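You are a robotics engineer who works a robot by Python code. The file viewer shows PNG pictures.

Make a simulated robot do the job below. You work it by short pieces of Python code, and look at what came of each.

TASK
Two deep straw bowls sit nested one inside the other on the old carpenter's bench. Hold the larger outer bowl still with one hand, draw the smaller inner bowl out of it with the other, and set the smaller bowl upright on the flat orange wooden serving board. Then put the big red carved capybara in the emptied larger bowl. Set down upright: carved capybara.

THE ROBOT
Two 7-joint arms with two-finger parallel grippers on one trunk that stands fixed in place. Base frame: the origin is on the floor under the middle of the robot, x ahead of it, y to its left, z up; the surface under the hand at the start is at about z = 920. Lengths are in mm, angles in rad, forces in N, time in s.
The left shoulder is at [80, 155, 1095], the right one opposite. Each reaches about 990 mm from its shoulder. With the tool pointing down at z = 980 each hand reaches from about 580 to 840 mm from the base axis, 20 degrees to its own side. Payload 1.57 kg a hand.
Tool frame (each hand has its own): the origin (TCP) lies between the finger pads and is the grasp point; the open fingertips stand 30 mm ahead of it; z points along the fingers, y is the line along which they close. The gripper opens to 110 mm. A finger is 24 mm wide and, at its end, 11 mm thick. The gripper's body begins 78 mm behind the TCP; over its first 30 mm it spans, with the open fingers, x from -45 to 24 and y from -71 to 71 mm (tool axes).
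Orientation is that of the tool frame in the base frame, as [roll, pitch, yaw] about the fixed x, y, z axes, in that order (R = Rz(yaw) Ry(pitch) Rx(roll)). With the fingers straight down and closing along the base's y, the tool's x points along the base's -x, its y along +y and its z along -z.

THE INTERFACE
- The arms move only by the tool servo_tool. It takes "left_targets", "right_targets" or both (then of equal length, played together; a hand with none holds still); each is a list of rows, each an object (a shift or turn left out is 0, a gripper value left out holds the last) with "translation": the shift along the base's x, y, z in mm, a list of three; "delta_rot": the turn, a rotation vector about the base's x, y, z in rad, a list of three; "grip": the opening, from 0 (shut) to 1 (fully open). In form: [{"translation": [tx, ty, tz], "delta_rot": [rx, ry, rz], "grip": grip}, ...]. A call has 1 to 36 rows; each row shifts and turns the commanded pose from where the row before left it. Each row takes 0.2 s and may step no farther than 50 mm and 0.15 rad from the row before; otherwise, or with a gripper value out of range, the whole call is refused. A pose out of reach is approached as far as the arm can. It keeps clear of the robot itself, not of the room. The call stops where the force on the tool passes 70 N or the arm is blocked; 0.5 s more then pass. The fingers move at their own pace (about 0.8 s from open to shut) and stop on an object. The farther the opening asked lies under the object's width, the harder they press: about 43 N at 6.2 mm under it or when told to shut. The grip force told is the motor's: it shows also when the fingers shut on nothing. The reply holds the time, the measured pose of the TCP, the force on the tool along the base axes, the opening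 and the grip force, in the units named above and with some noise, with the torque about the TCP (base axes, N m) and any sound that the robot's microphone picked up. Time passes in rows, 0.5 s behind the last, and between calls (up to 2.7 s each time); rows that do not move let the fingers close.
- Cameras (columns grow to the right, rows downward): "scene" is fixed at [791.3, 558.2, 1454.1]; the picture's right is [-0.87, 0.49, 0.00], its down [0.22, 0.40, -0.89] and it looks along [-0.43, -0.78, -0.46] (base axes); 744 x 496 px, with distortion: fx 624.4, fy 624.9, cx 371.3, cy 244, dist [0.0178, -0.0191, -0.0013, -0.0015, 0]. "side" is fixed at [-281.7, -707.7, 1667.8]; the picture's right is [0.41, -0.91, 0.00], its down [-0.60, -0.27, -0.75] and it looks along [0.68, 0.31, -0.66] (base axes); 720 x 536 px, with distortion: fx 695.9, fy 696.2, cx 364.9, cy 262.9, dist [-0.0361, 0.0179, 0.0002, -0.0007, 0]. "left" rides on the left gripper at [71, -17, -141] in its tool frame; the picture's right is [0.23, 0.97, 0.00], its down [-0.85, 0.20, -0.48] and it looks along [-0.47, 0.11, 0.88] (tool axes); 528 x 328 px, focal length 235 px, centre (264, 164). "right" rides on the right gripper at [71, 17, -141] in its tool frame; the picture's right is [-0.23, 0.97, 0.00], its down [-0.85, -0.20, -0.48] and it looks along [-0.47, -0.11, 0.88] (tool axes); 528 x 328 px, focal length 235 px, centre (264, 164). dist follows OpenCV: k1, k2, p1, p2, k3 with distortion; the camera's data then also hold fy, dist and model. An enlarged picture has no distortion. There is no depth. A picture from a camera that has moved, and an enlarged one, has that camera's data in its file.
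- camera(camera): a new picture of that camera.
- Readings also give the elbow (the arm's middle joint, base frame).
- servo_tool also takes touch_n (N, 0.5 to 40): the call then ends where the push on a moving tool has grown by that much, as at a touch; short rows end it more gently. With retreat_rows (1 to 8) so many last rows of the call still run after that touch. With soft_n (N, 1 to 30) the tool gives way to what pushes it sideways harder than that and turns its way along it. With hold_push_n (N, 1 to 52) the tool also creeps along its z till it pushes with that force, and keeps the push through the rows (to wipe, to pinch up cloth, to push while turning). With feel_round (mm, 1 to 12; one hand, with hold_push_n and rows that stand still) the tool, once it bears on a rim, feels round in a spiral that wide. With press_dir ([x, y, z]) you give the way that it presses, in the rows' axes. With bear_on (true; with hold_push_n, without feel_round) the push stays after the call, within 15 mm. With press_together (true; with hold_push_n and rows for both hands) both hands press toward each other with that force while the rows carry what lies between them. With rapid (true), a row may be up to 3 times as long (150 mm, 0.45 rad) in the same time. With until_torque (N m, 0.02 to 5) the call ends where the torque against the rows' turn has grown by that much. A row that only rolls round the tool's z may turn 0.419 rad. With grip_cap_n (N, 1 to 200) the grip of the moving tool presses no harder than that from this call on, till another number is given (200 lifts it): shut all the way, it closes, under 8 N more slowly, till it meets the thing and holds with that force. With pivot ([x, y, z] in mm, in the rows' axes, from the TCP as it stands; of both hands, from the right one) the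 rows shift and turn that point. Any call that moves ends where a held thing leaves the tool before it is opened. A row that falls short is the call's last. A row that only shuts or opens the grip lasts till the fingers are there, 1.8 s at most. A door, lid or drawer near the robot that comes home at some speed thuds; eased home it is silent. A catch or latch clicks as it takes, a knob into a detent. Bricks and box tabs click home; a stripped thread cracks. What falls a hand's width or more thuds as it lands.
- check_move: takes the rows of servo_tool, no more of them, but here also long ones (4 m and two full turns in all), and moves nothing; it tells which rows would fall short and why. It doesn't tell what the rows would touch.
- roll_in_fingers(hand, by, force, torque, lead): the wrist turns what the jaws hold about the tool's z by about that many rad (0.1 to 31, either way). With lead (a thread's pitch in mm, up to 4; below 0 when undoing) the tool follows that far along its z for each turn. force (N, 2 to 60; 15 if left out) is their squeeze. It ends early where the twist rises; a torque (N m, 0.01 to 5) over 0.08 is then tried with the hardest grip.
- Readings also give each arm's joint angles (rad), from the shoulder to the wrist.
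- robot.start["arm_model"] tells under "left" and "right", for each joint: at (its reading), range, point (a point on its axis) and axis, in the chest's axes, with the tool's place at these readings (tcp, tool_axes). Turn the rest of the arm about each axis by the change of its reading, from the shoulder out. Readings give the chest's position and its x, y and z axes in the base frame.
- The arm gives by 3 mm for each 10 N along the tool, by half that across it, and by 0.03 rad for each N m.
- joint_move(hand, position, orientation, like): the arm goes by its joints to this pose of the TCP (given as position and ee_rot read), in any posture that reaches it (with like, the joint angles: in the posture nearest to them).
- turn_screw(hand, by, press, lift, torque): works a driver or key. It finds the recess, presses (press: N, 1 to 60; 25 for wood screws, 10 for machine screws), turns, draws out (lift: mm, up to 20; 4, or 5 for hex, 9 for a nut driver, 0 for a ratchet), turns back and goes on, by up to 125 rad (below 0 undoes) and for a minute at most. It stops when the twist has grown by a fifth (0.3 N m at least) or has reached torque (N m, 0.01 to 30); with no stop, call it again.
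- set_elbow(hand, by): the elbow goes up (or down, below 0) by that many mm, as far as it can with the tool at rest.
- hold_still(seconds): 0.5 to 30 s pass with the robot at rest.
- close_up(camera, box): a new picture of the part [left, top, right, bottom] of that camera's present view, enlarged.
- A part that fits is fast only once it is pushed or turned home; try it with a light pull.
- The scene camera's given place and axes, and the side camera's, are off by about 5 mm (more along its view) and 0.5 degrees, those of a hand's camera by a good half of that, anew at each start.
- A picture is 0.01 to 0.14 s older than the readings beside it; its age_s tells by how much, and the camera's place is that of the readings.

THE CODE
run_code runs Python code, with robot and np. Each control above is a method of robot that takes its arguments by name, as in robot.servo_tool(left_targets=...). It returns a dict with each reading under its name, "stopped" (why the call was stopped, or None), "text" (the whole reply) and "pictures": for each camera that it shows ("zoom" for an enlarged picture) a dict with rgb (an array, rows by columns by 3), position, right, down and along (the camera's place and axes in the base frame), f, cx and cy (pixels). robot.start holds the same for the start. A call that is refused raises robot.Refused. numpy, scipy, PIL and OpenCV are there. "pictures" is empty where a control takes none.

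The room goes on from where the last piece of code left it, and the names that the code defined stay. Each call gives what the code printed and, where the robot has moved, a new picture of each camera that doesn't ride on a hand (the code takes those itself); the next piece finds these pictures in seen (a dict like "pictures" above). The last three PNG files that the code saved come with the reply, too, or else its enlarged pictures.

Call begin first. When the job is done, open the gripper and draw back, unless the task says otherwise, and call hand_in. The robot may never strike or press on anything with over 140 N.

Request:
begin()

```text
The code runs in /workdir/runs/start0.
time_s: 0.0
left_position: [503.3, -101.8, 1283.3]
left_ee_rot: [-3.141, -0.001, -3.14]
left_force: [0.8, -0.2, -0.7]
left_ft_torque: [0.03, 0.03, -0.02]
left_gripper_width: 110.1
left_gripper_force: 0.0
left_joint angles: [-0.667, 0.377, -0.021, 1.203, -0.12, 1.656, 0.642]
left_elbow: [222.6, 103.6, 1461.9]
right_position: [91.0, -599.7, 1217.8]
right_ee_rot: [3.141, -0.002, 3.139]
right_force: [-0.3, -0.7, 0.8]
right_ft_torque: [-0.01, 0.0, 0.02]
right_gripper_width: 110.0
right_gripper_force: 0.0
right_joint angles: [1.011, -0.024, -0.525, 1.587, -0.016, 1.415, -1.536]
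right_elbow: [79.8, -246.3, 1477.9]
chest position: [82.0, -1.1, 1093.5]
chest axes: [[1.0, 0.0002, -0.002], [-0.0002, 1.0, 0.0013], [0.002, -0.0013, 1.0]]
at 0 s; pictures: scene, side
```

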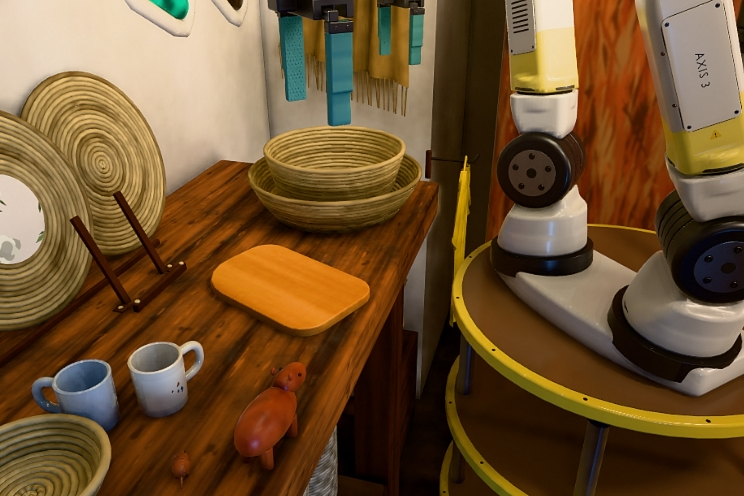

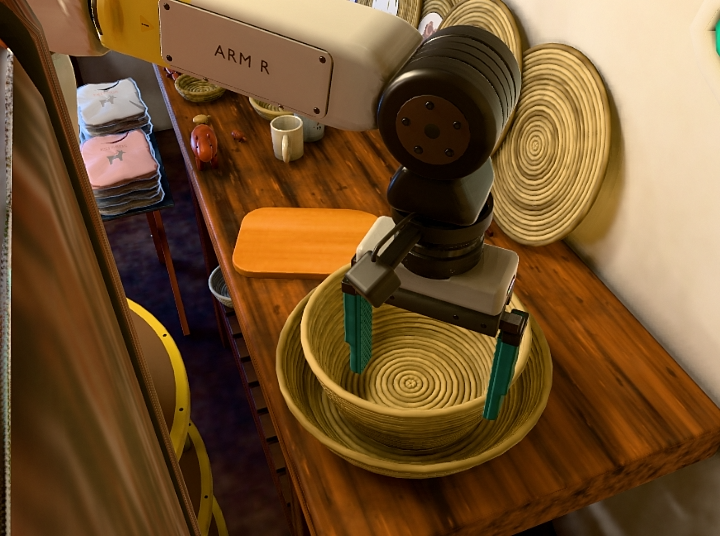

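```python
from PIL import Image
import json
print(robot.start.keys())
print(robot.start['arm_model'])
for k,v in robot.start['pictures'].items():
    print(k,{a:b for a,b in v.items() if a!='rgb'})
L=robot.camera(camera='left'); R=robot.camera(camera='right')
print(L['text'])
for n,r in (('left',L),('right',R)):
    p=r['pictures'][n]
    print({a:b for a,b in p.items() if a!='rgb'})
    Image.fromarray(p['rgb']).resize((1056,656),Image.LANCZOS).save(n+'.png')
```

```text
dict_keys(['stopped', 'text', 'time_s', 'left_position', 'left_ee_rot', 'left_force', 'left_ft_torque', 'left_gripper_width', 'left_gripper_force', 'left_joint angles', 'left_elbow', 'right_position', 'right_ee_rot', 'right_force', 'right_ft_torque', 'right_gripper_width', 'right_gripper_force', 'right_joint angles', 'right_elbow', 'chest position', 'chest axes', 'pictures', 'arm_model'])
{'left': {'at': [-0.66619, 0.37734, -0.02059, 1.20201, -0.12078, 1.65632, 0.64211], 'range': [[-2.25147, 2.25147], [-1.46608, 2.05949], [-2.56563, 2.56563], [0.03491, 2.56563], [-2.86234, 2.86234], [-2.00713, 2.00713], [-3.00197, 3.00197]], 'point': [[-1.9, 132.3, -148.0], [-2.2, 156.4, 0.1], [31.7, 147.6, 112.4], [139.4, 103.3, 364.0], [228.2, 42.7, 412.1], [416.9, -98.3, 433.4], [417.1, -98.4, 363.4]], 'axis': [[-0.002, 0.1606, 0.987], [0.6182, 0.776, -0.125], [-0.2878, 0.0755, -0.9547], [0.6029, 0.7888, -0.1194], [-0.7978, 0.5962, -0.0899], [0.5986, 0.8011, 0.0005], [-0.004, 0.0023, 1.0]], 'slides': [False, False, False, False, False, False, False], 'tcp': [417.8, -98.8, 190.4], 'tool_axes': [[-1.0, -0.0004, -0.004], [-0.0004, 1.0, -0.0023], [0.004, -0.0023, -1.0]]}, 'right': {'at': [1.01124, -0.02374, -0.52552, 1.5865, -0.01623, 1.41529, -1.53641], 'range': [[-2.25147, 2.25147], [-1.46608, 2.05949], [-2.56563, 2.56563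], [0.03491, 2.56563], [-2.86234, 2.86234], [-2.00713, 2.00713], [-3.00197, 3.00197]], 'point': [[-1.9, -129.9, -147.6], [-2.2, -153.6, 0.5], [-3.9, -169.8, 117.0], [-6.6, -245.9, 383.6], [-3.3, -361.7, 404.6], [4.9, -595.3, 368.4], [5.1, -595.4, 298.4]], 'axis': [[0.002, 0.158, -0.9874], [0.8473, 0.5241, 0.0856], [-0.0145, -0.1382, 0.9903], [0.9993, 0.0318, 0.0191], [0.0344, -0.9876, -0.1532], [0.9994, 0.0343, 0.003], [0.003, -0.0017, -1.0]], 'slides': [False, False, False, False, False, False, False], 'tcp': [5.6, -595.7, 125.4], 'tool_axes': [[-1.0, 0.0001, -0.003], [0.0001, 1.0, -0.0017], [0.003, -0.0017, -1.0]]}}
scene {'position': array([ 791.3,  558.2, 1454.1]), 'right': array([-0.8729,  0.4879,  0.    ]), 'down': array([ 0.2234,  0.3997, -0.889 ]), 'along': array([-0.4337, -0.776 , -0.4579]), 'f': 624.4, 'cx': 371.3, 'cy': 244.0, 'fy': 624.9, 'dist': array([ 0.0178, -0.0191, -0.0013, -0.0015,  0.    ]), 'model': 'radial', 'age_s': 0.038}
right {'position': array([  20.3, -582. , 1360.1]), 'right': array([ 0.2266,  0.974 , -0.0012]), 'down': array([ 0.8564, -0.1987,  0.4766]), 'along': array([ 0.464 , -0.1091, -0.8791]), 'f': 235.4, 'cx': 264.0, 'cy': 164.0, 'age_s': 0.029}
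left {'position': array([ 431.6, -118.5, 1423.3]), 'right': array([-0.2286,  0.9735,  0.    ]), 'down': array([0.8545, 0.2006, 0.4792]), 'along': array([ 0.4664,  0.1096, -0.8777]), 'f': 235.4, 'cx': 264.0, 'cy': 164.0, 'age_s': 0.051}
side {'position': array([-281.7, -707.7, 1667.8]), 'right': array([ 0.4089, -0.9126,  0.    ]), 'down': array([-0.6038, -0.2705, -0.7498]), 'along': array([ 0.6843,  0.3066, -0.6617]), 'f': 695.9, 'cx': 364.9, 'cy': 262.9, 'fy': 696.2, 'dist': array([-0.0361,  0.0179,  0.0002, -0.0007,  0.    ]), 'model': 'radial', 'age_s': 0.033}
taken
{'position': array([ 431.6, -118.5, 1423.3]), 'right': array([-0.2286,  0.9735,  0.    ]), 'down': array([0.8545, 0.2006, 0.4792]), 'along': array([ 0.4664,  0.1096, -0.8777]), 'f': 235.4, 'cx': 264.0, 'cy': 164.0, 'age_s': 0.051}
{'position': array([  20.3, -582. , 1360.1]), 'right': array([ 0.2266,  0.974 , -0.0012]), 'down': array([ 0.8564, -0.1987,  0.4766]), 'along': array([ 0.464 , -0.1091, -0.8791]), 'f': 235.4, 'cx': 264.0, 'cy': 164.0, 'age_s': 0.029}
at 0 s; pictures: left.png, right.png
```

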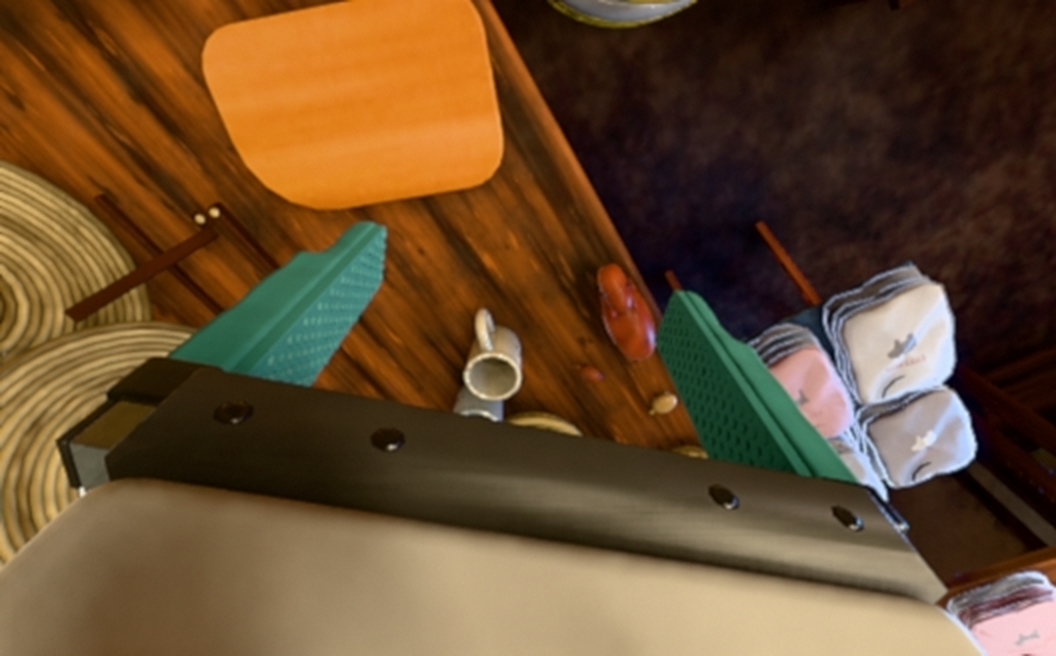

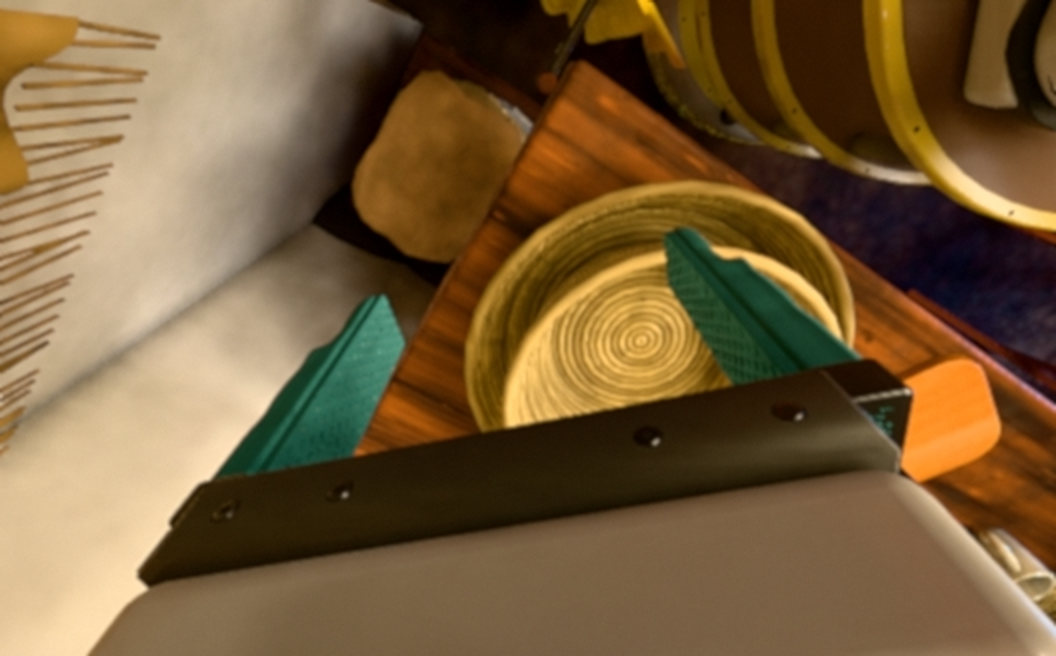

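```python
import cv2
from scipy.spatial.transform import Rotation as Rot
from scipy.optimize import least_squares
np.set_printoptions(precision=3,suppress=True)
def ray(p,u,v):
    fx=p['f']; fy=p.get('fy',fx)
    if 'dist' in p and p['dist'] is not None:
        K=np.array([[fx,0,p['cx']],[0,fy,p['cy']],[0,0,1.]])
        x,y=cv2.undistortPoints(np.array([[[u,v]]],float),K,np.array(p['dist'],float))[0,0]
    else:
        x=(u-p['cx'])/fx; y=(v-p['cy'])/fy
    d=np.array(p['right'])*x+np.array(p['down'])*y+np.array(p['along'])
    return np.array(p['position'],float),d/np.linalg.norm(d)
def onz(p,u,v,z):
    o,d=ray(p,u,v); return o+d*(z-o[2])/d[2]
def proj(p,X):
    X=np.atleast_2d(X)-np.array(p['position'])
    x=X@np.array(p['right']);y=X@np.array(p['down']);z=X@np.array(p['along'])
    x=x/z;y=y/z
    if 'dist' in p and p['dist'] is not None:
        k1,k2,p1,p2,k3=p['dist']; r2=x*x+y*y
        s=1+k1*r2+k2*r2**2+k3*r2**3
        x,y=x*s+2*p1*x*y+p2*(r2+2*x*x), y*s+p1*(r2+2*y*y)+2*p2*x*y
    return np.c_[x*p['f']+p['cx'],y*p.get('fy',p['f'])+p['cy']]
def tri(*obs):
    A=np.zeros((3,3));b=np.zeros(3);rs=[]
    for p,u,v in obs:
        o,d=ray(p,u,v);M=np.eye(3)-np.outer(d,d);A+=M;b+=M@o;rs.append((o,M))
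    X=np.linalg.solve(A,b)
    return X,[round(float(np.linalg.norm(M@(X-o))),1) for o,M in rs]
def zoom(cam,box,name=None):
    r=robot.close_up(camera=cam,box=box); p=r['pictures']['zoom']
    if name: Image.fromarray(p['rgb']).save(name)
    return p
P0=robot.start['pictures']
z1=zoom('scene',[230,100,440,250],'z1.png')
z2=zoom('side',[260,240,570,490],'z2.png')
z3=zoom('scene',[140,340,340,490],'z3.png')
for z in (z1,z2,z3): print(z['rgb'].shape,{a:b for a,b in z.items() if a!='rgb'})
```

```text
(500, 744, 3) {'position': array([ 791.3,  558.2, 1454.1]), 'right': array([-0.873,  0.488,  0.   ]), 'down': array([ 0.223,  0.4  , -0.889]), 'along': array([-0.434, -0.776, -0.458]), 'f': 2087.5, 'cx': 492.8, 'cy': 480.1, 'age_s': 0.038}
(540, 720, 3) {'position': array([-281.7, -707.7, 1667.8]), 'right': array([ 0.409, -0.913,  0.   ]), 'down': array([-0.604, -0.271, -0.75 ]), 'along': array([ 0.684,  0.307, -0.662]), 'f': 1494.2, 'cx': 251.1, 'cy': 49.2, 'age_s': 0.033}
(500, 744, 3) {'position': array([ 791.3,  558.2, 1454.1]), 'right': array([-0.873,  0.488,  0.   ]), 'down': array([ 0.223,  0.4  , -0.889]), 'along': array([-0.434, -0.776, -0.458]), 'f': 2085.3, 'cx': 808.7, 'cy': -320.0, 'age_s': 0.038}
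at 0 s; pictures: z1.png, z2.png, z3.png
```

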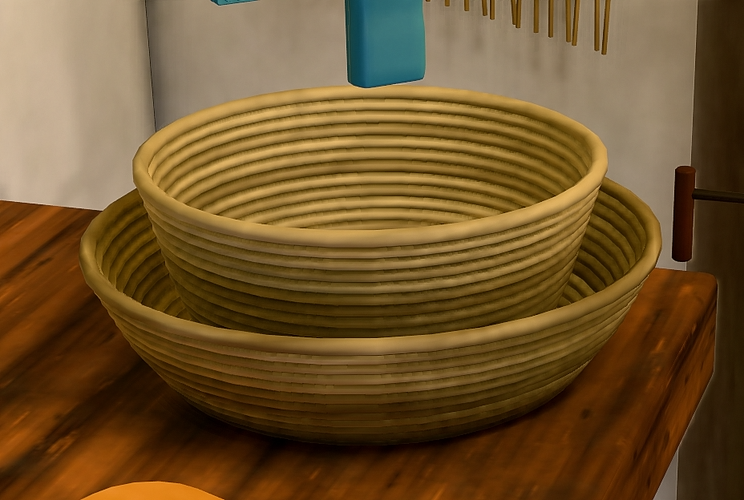

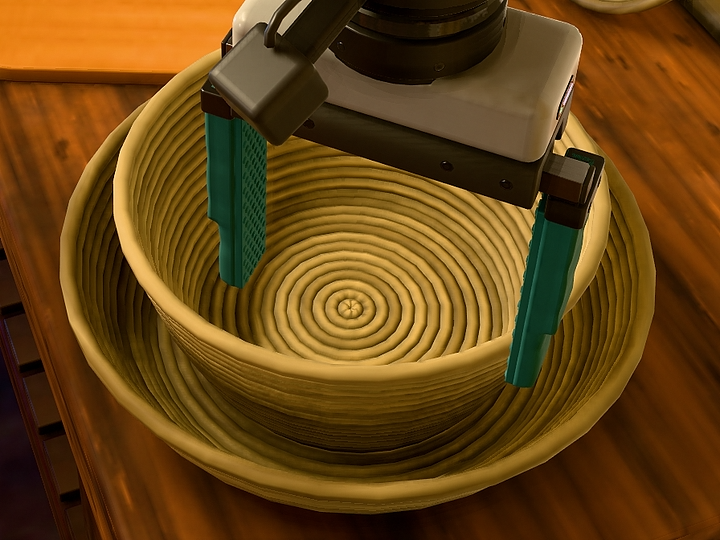

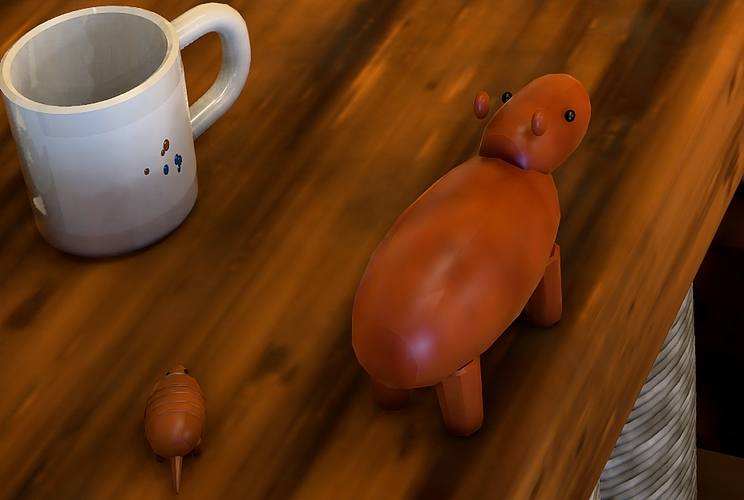

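```python
def fitcirc(obs,x0):
    def res(x):
        out=[]
        t=np.linspace(0,2*np.pi,1441)
        C=np.c_[x[0]+x[3]*np.cos(t),x[1]+x[3]*np.sin(t),np.full_like(t,x[2])]
        for p,pts in obs:
            U=proj(p,C)
            for q in pts:
                dd=np.linalg.norm(U-q,axis=1);i=np.argmin(dd[:-1])
                tt=U[i+1]-U[i];tt/=np.linalg.norm(tt)
                out.append(np.cross(tt,q-U[i]))
        return np.array(out)
    r=least_squares(res,x0,diff_step=1e-3)
    return r.x,r.fun
inn=fitcirc([(z1,np.array([(141,170),(600,165),(370,238),(440,95),(200,217),(540,208),(220,108),(520,108)])),(z2,np.array([(122,190),(190,318),(360,373),(490,350),(600,220),(160,100)]))],[280,-420,1040,120])
out=fitcirc([(z1,np.array([(88,250),(654,235),(370,345),(180,323),(570,310),(120,207),(625,197)])),(z2,np.array([(68,255),(130,392),(360,494),(560,437),(648,290),(100,160)]))],[280,-420,1000,150])
print(inn);print(out)
print('inner floor centre', ray(z2,350,307))
pR=R['pictures']['right'];pL=L['pictures']['left']
print(tri((z2,350,307),(pR,320.5,170.5)))
S=P0['scene'];D=P0['side']
for z in (920,935):
    print(z,[onz(S,u,v,z) for u,v in [(212,277),(266,244),(368,288),(305,331)]])
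    print(z,[onz(D,u,v,z) for u,v in [(236,268),(252,209),(375,212)]])
    print(z,[onz(pL,u/2,v/2,z) for u,v in [(210,40),(300,203),(497,175),(478,0)]])
print('bench corner',tri((S,437,182),(pR,289,30)))
print('capy nose',tri((S,300,364),(pL,304,134)))
print('capy rump',tri((S,250,447),(pL,319,175)))
print('feet',onz(z3,463,428,920),onz(z3,544,320,920),onz(z3,393,402,920))
```

```text
(array([ 273.748, -523.483, 1054.895,  133.775]), array([-1.833, 10.64 ,  2.137, -0.71 ,  0.943,  1.902,  2.622,  0.669,
       -4.067, -2.145, -4.073, -2.522,  3.594, -3.283]))
(array([ 272.88 , -524.75 , 1006.126,  167.941]), array([ 0.133,  9.484,  2.021,  1.721,  1.997, -2.95 ,  4.75 , -3.04 ,
       -8.144, -0.605, -1.151,  1.783, -2.009]))
inner floor centre (array([-281.7, -707.7, 1667.8]), array([ 0.597,  0.196, -0.778]))
(array([ 295.822, -519.732,  917.416]), [1.9, 1.9])
920 [array([ 580.047, -371.85 ,  920.   ]), array([ 456.951, -442.7  ,  920.   ]), array([ 367.144, -211.825,  920.   ]), array([ 506.637, -150.809,  920.   ])]
920 [array([ 395.356, -176.66 ,  920.   ]), array([ 541.814, -118.295,  920.   ]), array([ 623.243, -321.852,  920.   ])]
920 [array([ 473.764, -406.791,  920.   ]), array([ 607.007, -326.399,  920.   ]), array([ 530.834, -128.09 ,  920.   ]), array([ 388.13 , -173.976,  920.   ])]
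935 [array([ 585.98, -345.73,  935.  ]), array([ 466.341, -414.59 ,  935.   ]), array([ 379.057, -190.199,  935.   ]), array([ 514.632, -130.896,  935.   ])]
935 [array([ 381.775, -187.312,  935.   ]), array([ 525.295, -130.117,  935.   ]), array([ 605.091, -329.591,  935.   ])]
935 [array([ 472.508, -398.199,  935.   ]), array([ 601.779, -320.203,  935.   ]), array([ 527.876, -127.804,  935.   ]), array([ 389.426, -172.323,  935.   ])]
bench corner (array([  14.753, -537.437,  925.603]), [7.0, 7.0])
capy nose (array([577.24 ,  -2.139, 988.696]), [2.0, 2.0])
capy rump (array([669.32 ,  69.011, 965.007]), [5.1, 5.1])
feet [647.695  67.606 920.   ] [605.408  35.417 920.   ] [664.112  45.604 920.   ]
at 0 s; pictures: none, as the robot has not moved
```

```python
from PIL import ImageDraw
def topdown(p,z,xr=(-100,1000),yr=(-1000,400),s=0.6,grid=100):
    H=int((xr[1]-xr[0])*s);W=int((yr[1]-yr[0])*s)
    r,c=np.mgrid[0:H,0:W]
    X=np.c_[xr[1]-r.ravel()/s,yr[1]-c.ravel()/s,np.full(H*W,z)]
    U=proj(p,X).astype(np.float32)
    dep=(X-p['position'])@p['along']
    U[dep<50]=-10
    im=cv2.remap(p['rgb'],U[:,0].reshape(H,W),U[:,1].reshape(H,W),cv2.INTER_LINEAR)
    im=Image.fromarray(im);d=ImageDraw.Draw(im)
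    for x in range(int(np.ceil(xr[0]/grid)*grid),int(xr[1]),grid):
        d.line([(0,(xr[1]-x)*s),(W,(xr[1]-x)*s)],fill=(120,160,255));d.text((2,(xr[1]-x)*s),str(x),fill=(255,255,255))
    for y in range(int(np.ceil(yr[0]/grid)*grid),int(yr[1]),grid):
        d.line([((yr[1]-y)*s,0),((yr[1]-y)*s,H)],fill=(120,160,255));d.text(((yr[1]-y)*s,2),str(y),fill=(255,255,255))
    return im
topdown(S,920).save('a.png');topdown(D,920).save('b.png');topdown(pR,920).save('c.png')
print(tri((S,405,112),(pR,79,20)), tri((S,355,100),(pR,50,110)))
```

```text
(array([ -55.76 , -795.79 , 1018.505]), [8.7, 8.7]) (array([  37.452, -884.293, 1041.551]), [3.8, 3.8])
at 0 s; pictures: a.png, b.png, c.png
```

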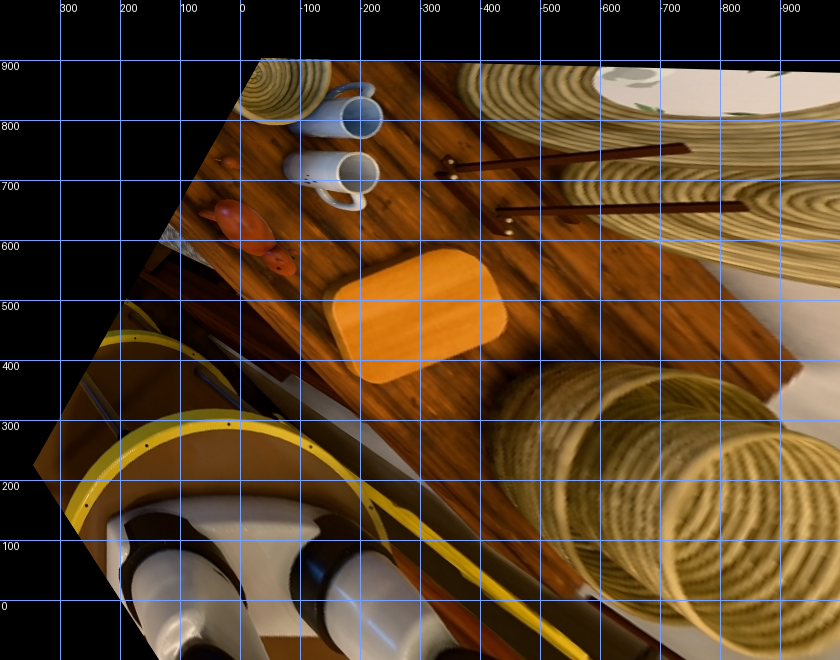

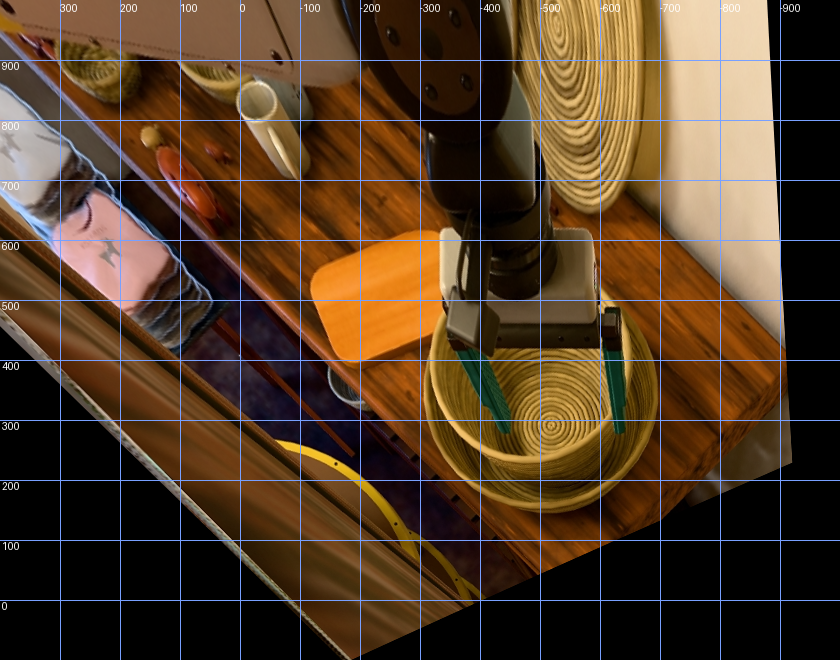

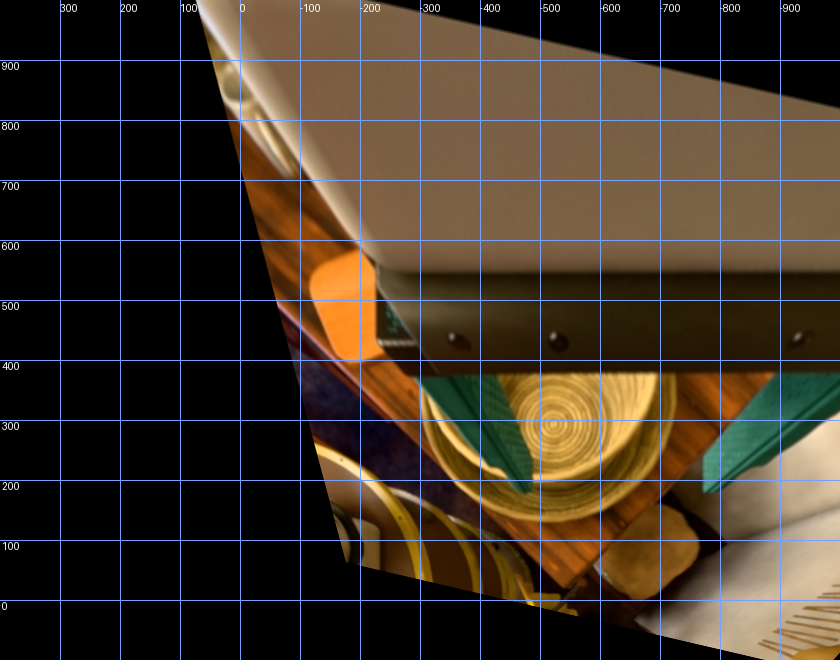

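```python
ST={'r':robot.start}
def upd(r): ST['r']=r; return r
def pose(h):
    r=ST['r']; return np.array(r[h+'_position'],float),Rot.from_euler('xyz',r[h+'_ee_rot'])
def Rdown(yaw_deg=0):
    return Rot.from_euler('z',yaw_deg,degrees=True)*Rot.from_matrix(np.diag([-1.,1,-1]))
def rows_to(p0,R0,p1,R1,step=30,astep=0.1,grip=None,n=None,ease=True):
    dp=np.array(p1,float)-p0; rv=(R1*R0.inv()).as_rotvec()
    if n is None: n=max(1,int(np.ceil(max(np.linalg.norm(dp)/step,np.linalg.norm(rv)/astep))))
    w=np.ones(n)
    if ease and n>=3:
        w=np.r_[0.33,0.67,np.ones(n-2),0.67,0.33]
    w=w/w.sum()
    rows=[{'translation':(dp*k).tolist(),'delta_rot':(rv*k).tolist()} for k in w]
    if grip is not None:
        for r in rows: r['grip']=grip
    return rows
def show(r,hands=('left','right')):
    for h in hands:
        if h+'_position' in r:
            print(h,'p',r[h+'_position'],'rot',r[h+'_ee_rot'],'F',r[h+'_force'],'T',r[h+'_ft_torque'],'w',r[h+'_gripper_width'],r[h+'_gripper_force'],'elb',r[h+'_elbow'],'q',r[h+'_joint angles'])
    if r['stopped']: print('STOPPED',r['stopped'])
    for l in r['text'].split('\n'):
        if not l.startswith(('left_','right_','chest','time_s')): print('  >',l)
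def go(h,p1,R1=None,step=30,astep=0.1,grip=None,quiet=False,**kw):
    p0,R0=pose(h)
    if R1 is None: R1=R0
    rows=rows_to(p0,R0,p1,R1,step,astep,grip)
    for i in range(0,len(rows),36):
        r=upd(robot.servo_tool(**{h+'_targets':rows[i:i+36]},**kw))
        if r['stopped']: break
    if not quiet or r['stopped']: show(r,(h,))
    return r
def chk(h,wps):
    p0,R0=pose(h);rows=[]
    for p1,R1 in wps:
        rows+=[{'translation':(np.array(p1,float)-p0).tolist(),'delta_rot':(R1*R0.inv()).as_rotvec().tolist()}];p0,R0=np.array(p1,float),R1
    r=robot.check_move(**{h+'_targets':rows});print(r['text']);return r
def pic(h,name=None,sc=2):
    p=robot.camera(camera=h)['pictures'][h]
    if name: Image.fromarray(p['rgb']).resize((p['rgb'].shape[1]*sc,p['rgb'].shape[0]*sc),Image.LANCZOS).save(name)
    return p
chk('right',[([240,-490,1270],Rdown(-44))])
go('right',[240,-490,1270],Rdown(-44))
pR1=pic('right','right.png')
```

```text
every row is in reach
right p [238.3, -486.3, 1272.7] rot [3.139, -0.004, 2.379] F [-0.8, 0.5, -0.3] T [-0.02, 0.02, 0.01] w 110.0 0.1 elb [50.3, -189.8, 1484.7] q [0.857, -0.199, -0.138, 1.656, -0.112, 1.55, -0.236]
  > right joints allow a turn about the tool's z of: [3.316, -2.967]
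at 3 s; pictures: scene, side, right.png
```

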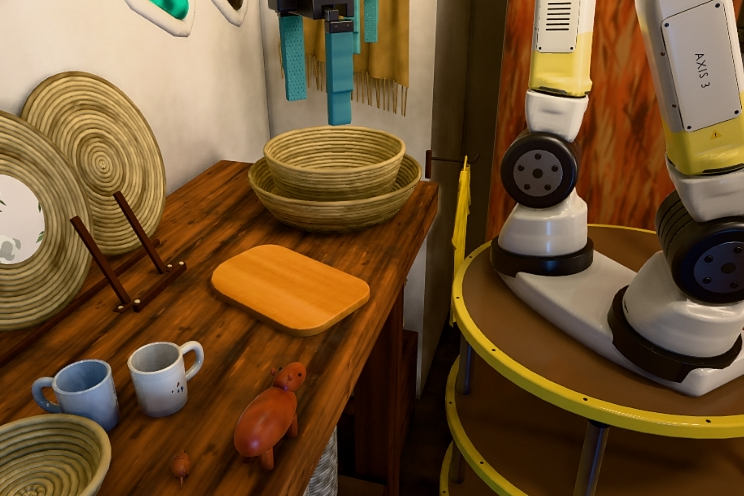

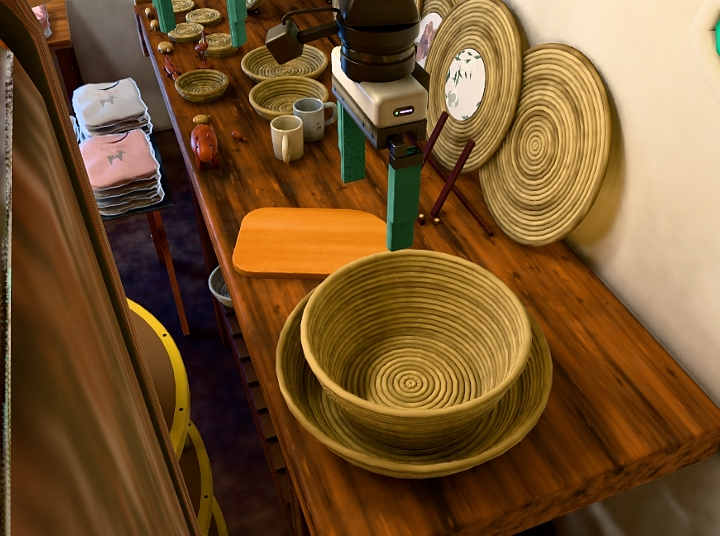

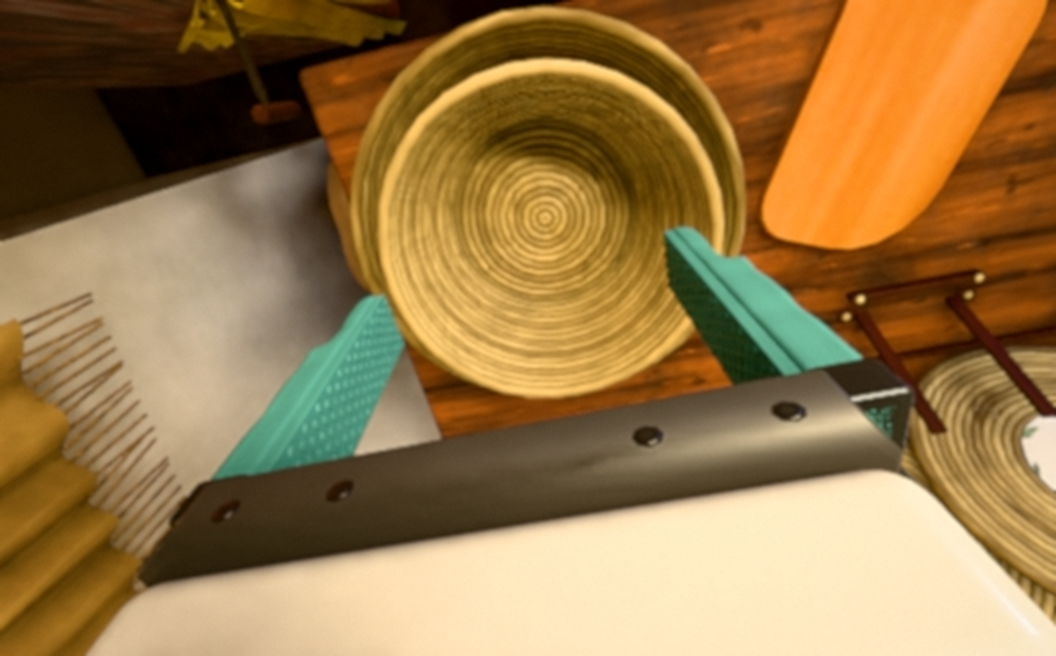

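```python
z4=zoom('right',[160,0,400,205],'z1.png')
z5=zoom('side',[260,240,570,490],'z2.png')
print('handle',tri((S,428,163),(pR1,137.5,56)))
print('apron',tri((S,466,160),(pR1,118,18)))
print('floor centre',tri((z2,350,307),(pR,320.5,170.5),(pR1,272,108.5)))
print('floor centre',tri((pR,320.5,170.5),(pR1,272,108.5)))
print('corner',tri((S,437,182),(pR,289,30),(pR1,150,36)))
print('fringe',tri((pR,79,20),(pR1,46,148)))
r=upd(robot.hold_still(seconds=0.5));show(r)
```

```text
handle (array([  22.592, -567.785,  962.17 ]), [8.4, 8.4])
apron (array([ -32.742, -521.568,  969.851]), [22.6, 22.6])
floor centre (array([ 282.845, -524.106,  936.765]), [3.0, 2.0, 1.6])
floor centre (array([ 282.641, -524.493,  941.095]), [0.2, 0.2])
corner (array([  17.851, -537.778,  924.318]), [9.9, 4.4, 6.1])
fringe (array([ -53.84 , -818.469,  993.925]), [0.7, 0.7])
left p [502.3, -102.8, 1284.3] rot [3.14, -0.003, -3.14] F [0.6, -0.1, -0.1] T [-0.03, 0.0, -0.01] w 110.1 0.0 elb [224.1, 101.8, 1457.0] q [-0.668, 0.379, -0.021, 1.199, -0.12, 1.66, 0.644]
right p [238.5, -486.6, 1272.5] rot [3.139, -0.006, 2.379] F [0.3, 0.4, -0.3] T [0.01, 0.0, 0.0] w 110.0 0.0 elb [50.3, -189.8, 1484.7] q [0.857, -0.199, -0.138, 1.656, -0.112, 1.55, -0.236]
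at 4 s; pictures: scene, side, z1.png, z2.png
```

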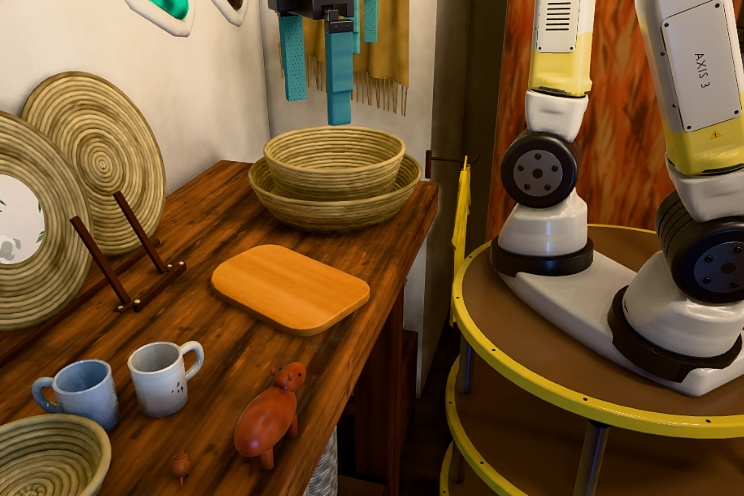

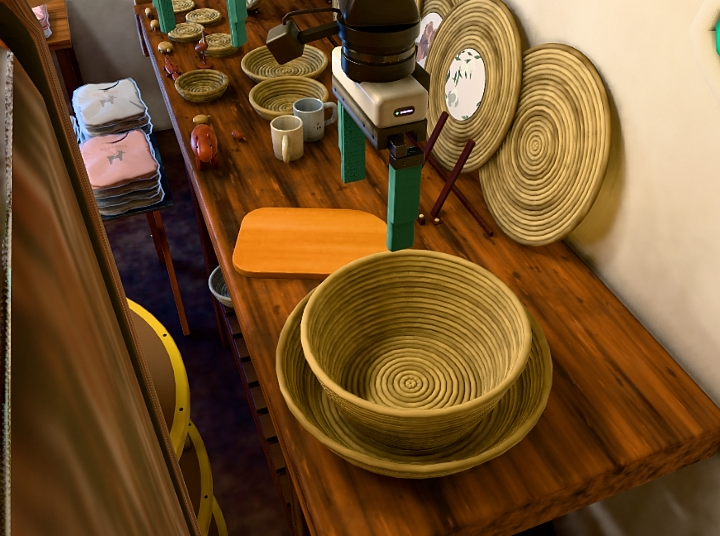

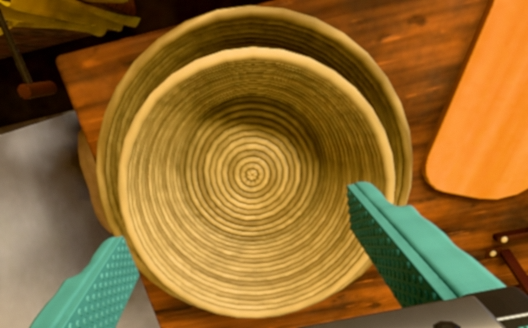

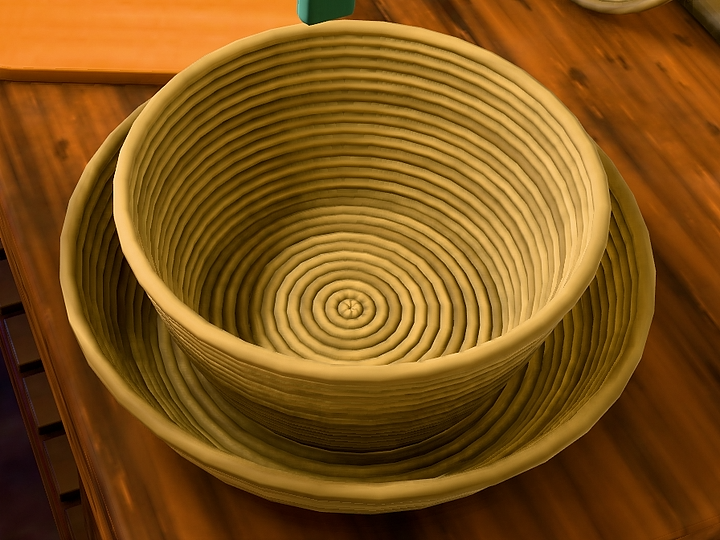

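```python
def fitcirc(obs,x0):
    def res(x):
        out=[]
        for p,pts in obs:
            for q in pts:
                X=onz(p,q[0],q[1],x[2]); out.append(np.hypot(X[0]-x[0],X[1]-x[1])-x[3])
        return np.array(out)
    r=least_squares(res,x0)
    return r.x,r.fun
i4=np.array([(125,185),(250,53),(391,180),(260,311),(160,94),(350,94),(165,272),(355,268)])
i5=np.array([(122,190),(190,318),(360,372),(490,350),(601,210),(160,103),(360,28),(540,95)])
iR=np.array([(512,400),(560,308),(650,259),(760,256),(825,310)])/2
o4=np.array([(102,170),(150,52),(250,10),(355,52),(407,160)])
o5=np.array([(68,255),(130,392),(360,493),(560,437),(648,290),(100,162),(620,185)])
oR=np.array([(472,360),(530,245),(620,195),(700,186),(790,215),(848,300)])/2
print(fitcirc([(z4,i4),(z5,i5),(pR,iR)],[280,-520,1040,120]))
print(fitcirc([(z4,i4),(pR,iR)],[280,-520,1040,120]))
print(fitcirc([(z4,o4),(z5,o5),(pR,oR)],[280,-520,1000,160]))
print(fitcirc([(z4,o4),(pR,oR)],[280,-520,1000,160]))
def circ(c,r,z,n=120):
    t=np.linspace(0,2*np.pi,n);return np.c_[c[0]+r*np.cos(t),c[1]+r*np.sin(t),np.full(n,z)]
def overlay(p,curves,name,sc=2):
    im=Image.fromarray(p['rgb']).resize((p['rgb'].shape[1]*sc,p['rgb'].shape[0]*sc),Image.LANCZOS);d=ImageDraw.Draw(im)
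    for C in curves:
        U=(proj(p,C)+0.5)*sc
        if len(U)==1: d.ellipse([U[0,0]-3,U[0,1]-3,U[0,0]+3,U[0,1]+3],outline=(0,255,255))
        else: d.line([tuple(u) for u in U],fill=(0,255,255),width=1)
    im.save(name)
ci=fitcirc([(z4,i4),(z5,i5),(pR,iR)],[280,-520,1040,120])[0];co=fitcirc([(z4,o4),(z5,o5),(pR,oR)],[280,-520,1000,160])[0]
cv=[circ(ci,ci[3],ci[2]),circ(co,co[3],co[2])]
overlay(z4,cv,'a.png');overlay(z5,cv,'b.png',1);overlay(z1,cv,'c.png',1)
```

```text
(array([ 285.213, -522.528, 1045.133,  134.371]), array([-0.095, -2.048, -0.076,  4.109, -0.017, -6.089, -1.624,  2.496,
        2.177,  3.395,  0.124,  0.17 ,  1.337, -0.495, -1.142, -1.208,
       -2.605, -3.344, -1.232,  4.386,  1.782]))
(array([ 284.318, -522.289, 1049.69 ,  133.101]), array([-0.741, -1.552,  0.045,  2.799,  0.008, -5.478, -2.844,  1.866,
       -1.368, -0.907,  1.071,  5.585,  1.515]))
(array([ 283.286, -523.957,  997.55 ,  169.026]), array([ 0.609, -0.714, -1.547, -4.847,  1.575,  2.217,  0.078,  2.544,
        0.678, -0.091,  0.547, -0.148, -0.971, -1.447, -1.038, -0.473,
        0.708,  2.317]))
(array([ 282.321, -524.319, 1002.563,  167.619]), array([-0.658, -0.764, -0.867, -3.883,  1.946, -0.641,  0.176,  0.738,
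        1.025,  1.41 ,  1.518]))
at 4 s; pictures: a.png, b.png, c.png
```

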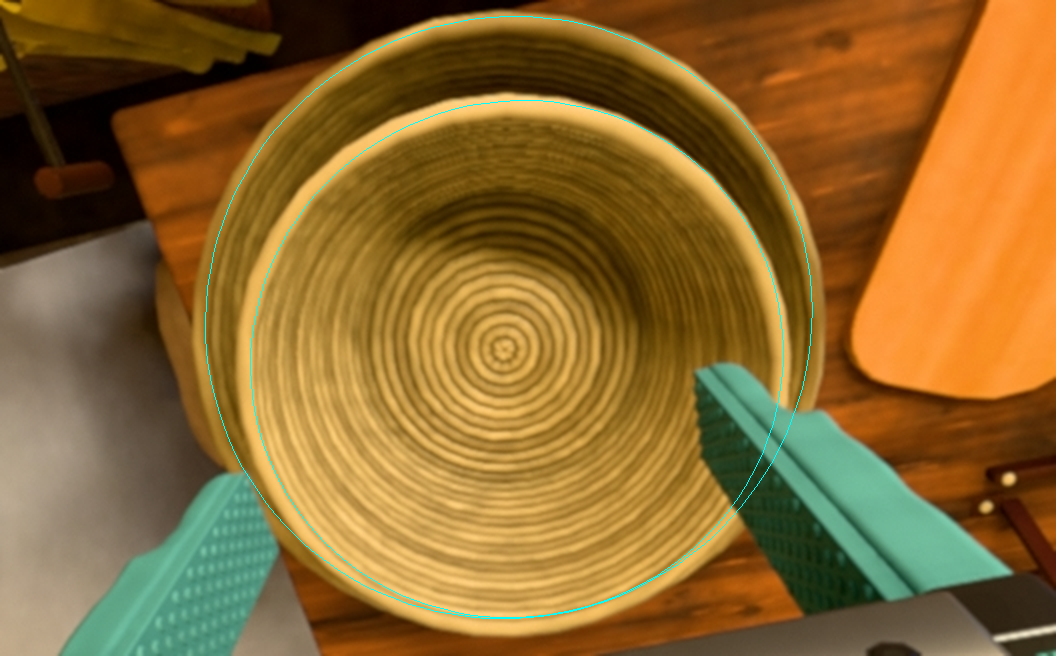

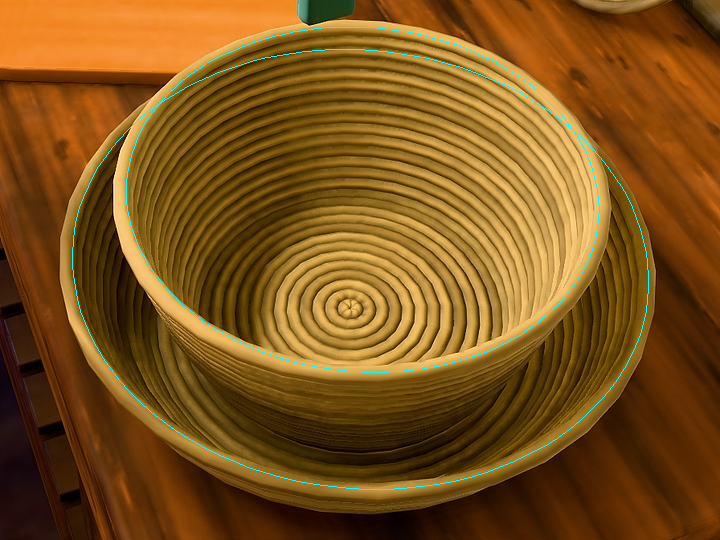

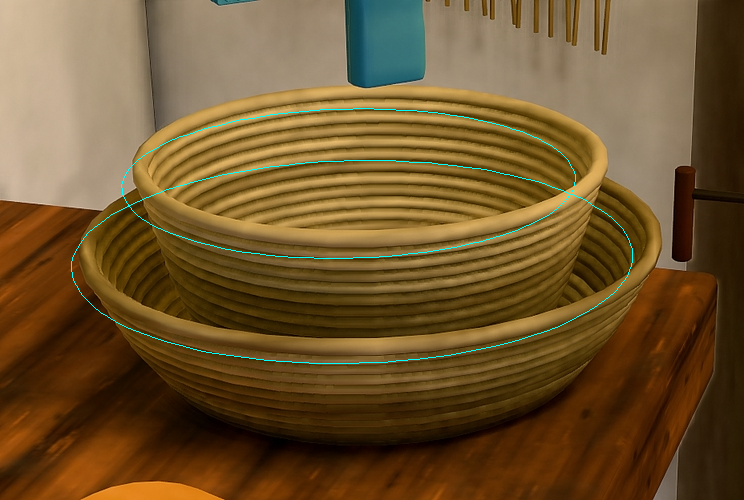

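```python
def adj(p,x):
    q=dict(p);Rr=Rot.from_rotvec(x[:3])
    for k in ('right','down','along'): q[k]=Rr.apply(p[k])
    q['position']=np.array(p['position'])+x[3:6];return q
i1=np.array([(141,170),(600,165),(370,238),(440,95),(200,217),(540,208),(220,108),(520,108)]);o1=np.array([(88,250),(654,235),(370,345),(180,323),(570,310),(120,207),(625,197)])
CI=np.array([283.5,-523,1047,134.5]);CO=np.array([283,-523.5,1000,168.5])
def cres(p,c,pts):
    U=proj(p,circ(c,c[3],c[2],1441));out=[]
    for q in pts:
        i=np.argmin(np.linalg.norm(U-q,axis=1)[:-1]);tt=U[i+1]-U[i];tt/=np.linalg.norm(tt);e=q-U[i];out.append(tt[0]*e[1]-tt[1]*e[0])
    return out
def res(x):
    xx=np.r_[x[:3]*0.001,x[3:]];p=adj(z1,xx)
    return np.r_[cres(p,CI,i1),cres(p,CO,o1),x[:3]/8,x[3:]/5]
f=least_squares(res,np.zeros(6),diff_step=None);XS=np.r_[f.x[:3]*.001,f.x[3:]];print(f.x,f.fun)
z1c=adj(z1,XS)
def prof(p,c,sil,zs):
    for z in zs:
        rs=[np.hypot(*(onz(p,u,v,z)[:2]-c[:2])) for u,v in sil]
        print(z,round(min(rs),1))
def dens(P,n=20):
    P=np.array(P,float);return np.concatenate([np.linspace(a,b,n) for a,b in zip(P[:-1],P[1:])])
print('outer');prof(z1c,CO,dens([(662,240),(657,268),(640,297),(620,330),(595,360),(570,387),(530,414),(470,435),(370,446)]),range(1000,915,-10))
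print('outer L');prof(z1c,CO,dens([(80,255),(86,280),(105,310),(125,340),(150,372),(185,403),(240,427),(300,441),(370,446)]),range(1000,915,-10))
print('inner');prof(z1c,CI,dens([(608,165),(602,190),(591,220),(581,250),(570,280),(556,305)]),range(1047,965,-10))
print('inner L');prof(z1c,CI,dens([(133,172),(140,198),(152,228),(162,258),(175,290),(191,317)]),range(1047,965,-10))
```

```text
[ -1.199  -1.93    6.88   -0.967  -7.441 -11.463] [-0.51   2.388 -0.358 -1.258 -0.529 -2.384  3.928 -1.137  1.126  0.624
  0.856  1.385 -1.081 -2.456 -1.336 -0.15  -0.241  0.86  -0.193 -1.488
 -2.293]
outer
1000 173.3
990 171.7
980 166.8
970 161.7
960 156.6
950 150.2
940 143.2
930 135.6
920 125.3
outer L
1000 173.8
990 172.0
980 167.4
970 162.6
960 157.8
950 152.2
940 146.5
930 138.5
920 125.6
inner
1047 140.5
1037 138.4
1027 135.6
1017 132.4
1007 129.4
997 126.5
987 123.2
977 119.7
967 114.7
inner L
1047 138.7
1037 137.0
1027 134.4
1017 131.5
1007 129.1
997 126.8
987 123.9
977 120.7
967 116.2
at 4 s; pictures: none, as the robot has not moved
```

```python
Sc=adj(S,XS)
print('handle',tri((Sc,428,163),(pR1,137.5,56)))
print('corner',tri((Sc,437,182),(pR,289,30),(pR1,150,36)))
o1_,d1=ray(pR1,20,44);o2_,d2=ray(D,130,300)
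t=np.linalg.solve(np.c_[d1[:2],-d2[:2]],(o2_-o1_)[:2]);print('door edge',o1_+t[0]*d1)
for px in [(0,120),(80,95),(160,70)]:
    o1_,d1=ray(pR1,*px);o2_,d2=ray(Sc,433,100)
    t=np.linalg.solve(np.c_[d1[:2],-d2[:2]],(o2_-o1_)[:2]);print('wall edge',o1_+t[0]*d1)
def rimpose(c,r,z,dirdeg,tilt,yaw):
    a=np.radians(dirdeg);e=np.array([np.cos(a),np.sin(a),0])
    Rr=Rot.from_rotvec(np.cross([0,0,1],e)*np.radians(tilt))*Rdown(yaw)
    return np.array([c[0],c[1],z])+e*r,Rr
pr,Rr=rimpose(CO,168,997,220,27,-50); zr=Rr.apply([0,0,1]);print(pr,Rr.as_matrix())
pl,Rl=rimpose(CI,132,1035,46,16,-44); zl=Rl.apply([0,0,1]);print(pl,Rl.as_matrix())
chk('right',[(pr-zr*70+[0,0,60],Rr),(pr-zr*70,Rr),(pr,Rr)])
chk('left',[(pl-zl*100,Rl),(pl,Rl),(pl+[20,20,130],Rl),(pl+[207,248,130],Rl),(pl+[207,248,5],Rl)])
```

```text
handle (array([  25.918, -574.317,  952.931]), [0.9, 0.9])
corner (array([  20.986, -540.651,  917.112]), [0.2, 0.5, 0.5])
door edge [-385.864 -829.641  643.584]
wall edge [-155.836 -828.675  966.955]
wall edge [-159.491 -834.004  731.086]
wall edge [-169.182 -848.133  105.625]
[ 154.305 -631.488  997.   ] [[-0.643  0.683  0.348]
 [ 0.766  0.573  0.292]
 [-0.     0.454 -0.891]]
[ 375.195 -428.047 1035.   ] [[-0.719  0.668 -0.191]
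 [ 0.695  0.691 -0.198]
 [-0.    -0.276 -0.961]]
every row is in reach
every row is in reach
at 4 s; pictures: scene, side
```

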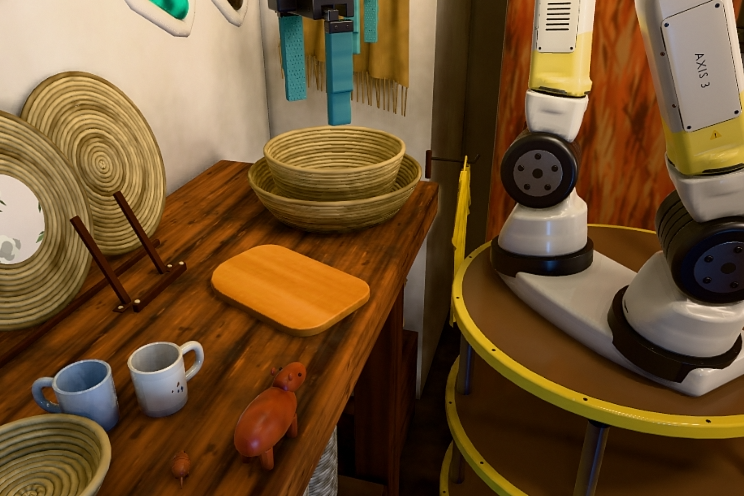

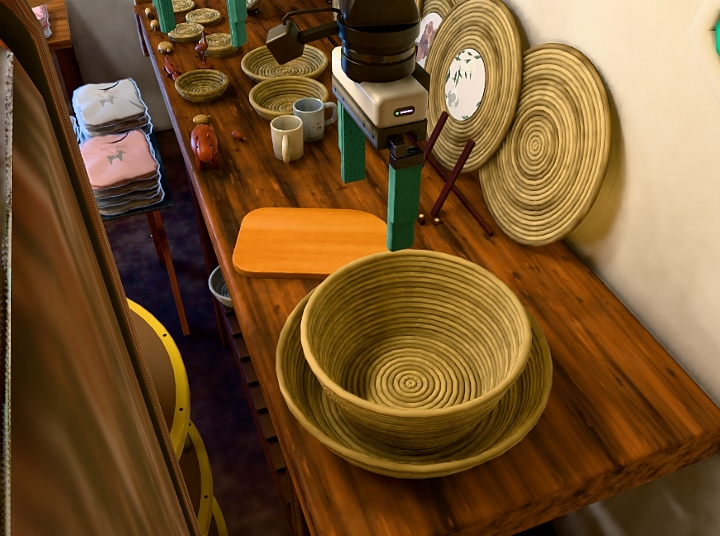

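```python
go('right',pr-zr*70+[10,10,70],Rr,grip=0.3)
go('right',pr-zr*70,Rr,step=20)
pR2=pic('right')
cv=[circ(CI,CI[3],CI[2]),circ(CO,CO[3],CO[2]),pr[None]]
overlay(pR2,cv,'right.png')
```

```text
right p [139.6, -643.2, 1126.5] rot [2.67, 0.004, 2.265] F [-0.2, -0.5, -0.3] T [0.01, -0.01, 0.02] w 33.1 0.1 elb [113.2, -372.0, 1421.7] q [1.251, 0.356, -0.518, 1.431, 0.499, 1.62, -0.946]
  > right joints allow a turn about the tool's z of: [4.363, -2.094]
right p [129.4, -653.1, 1061.3] rot [2.673, 0.003, 2.265] F [0.4, 0.8, -0.1] T [0.0, -0.02, 0.0] w 33.1 0.1 elb [118.8, -398.8, 1399.9] q [1.286, 0.438, -0.508, 1.491, 0.531, 1.506, -1.03]
  > right joints allow a turn about the tool's z of: [4.363, -2.094]
at 8 s; pictures: scene, side, right.png
```

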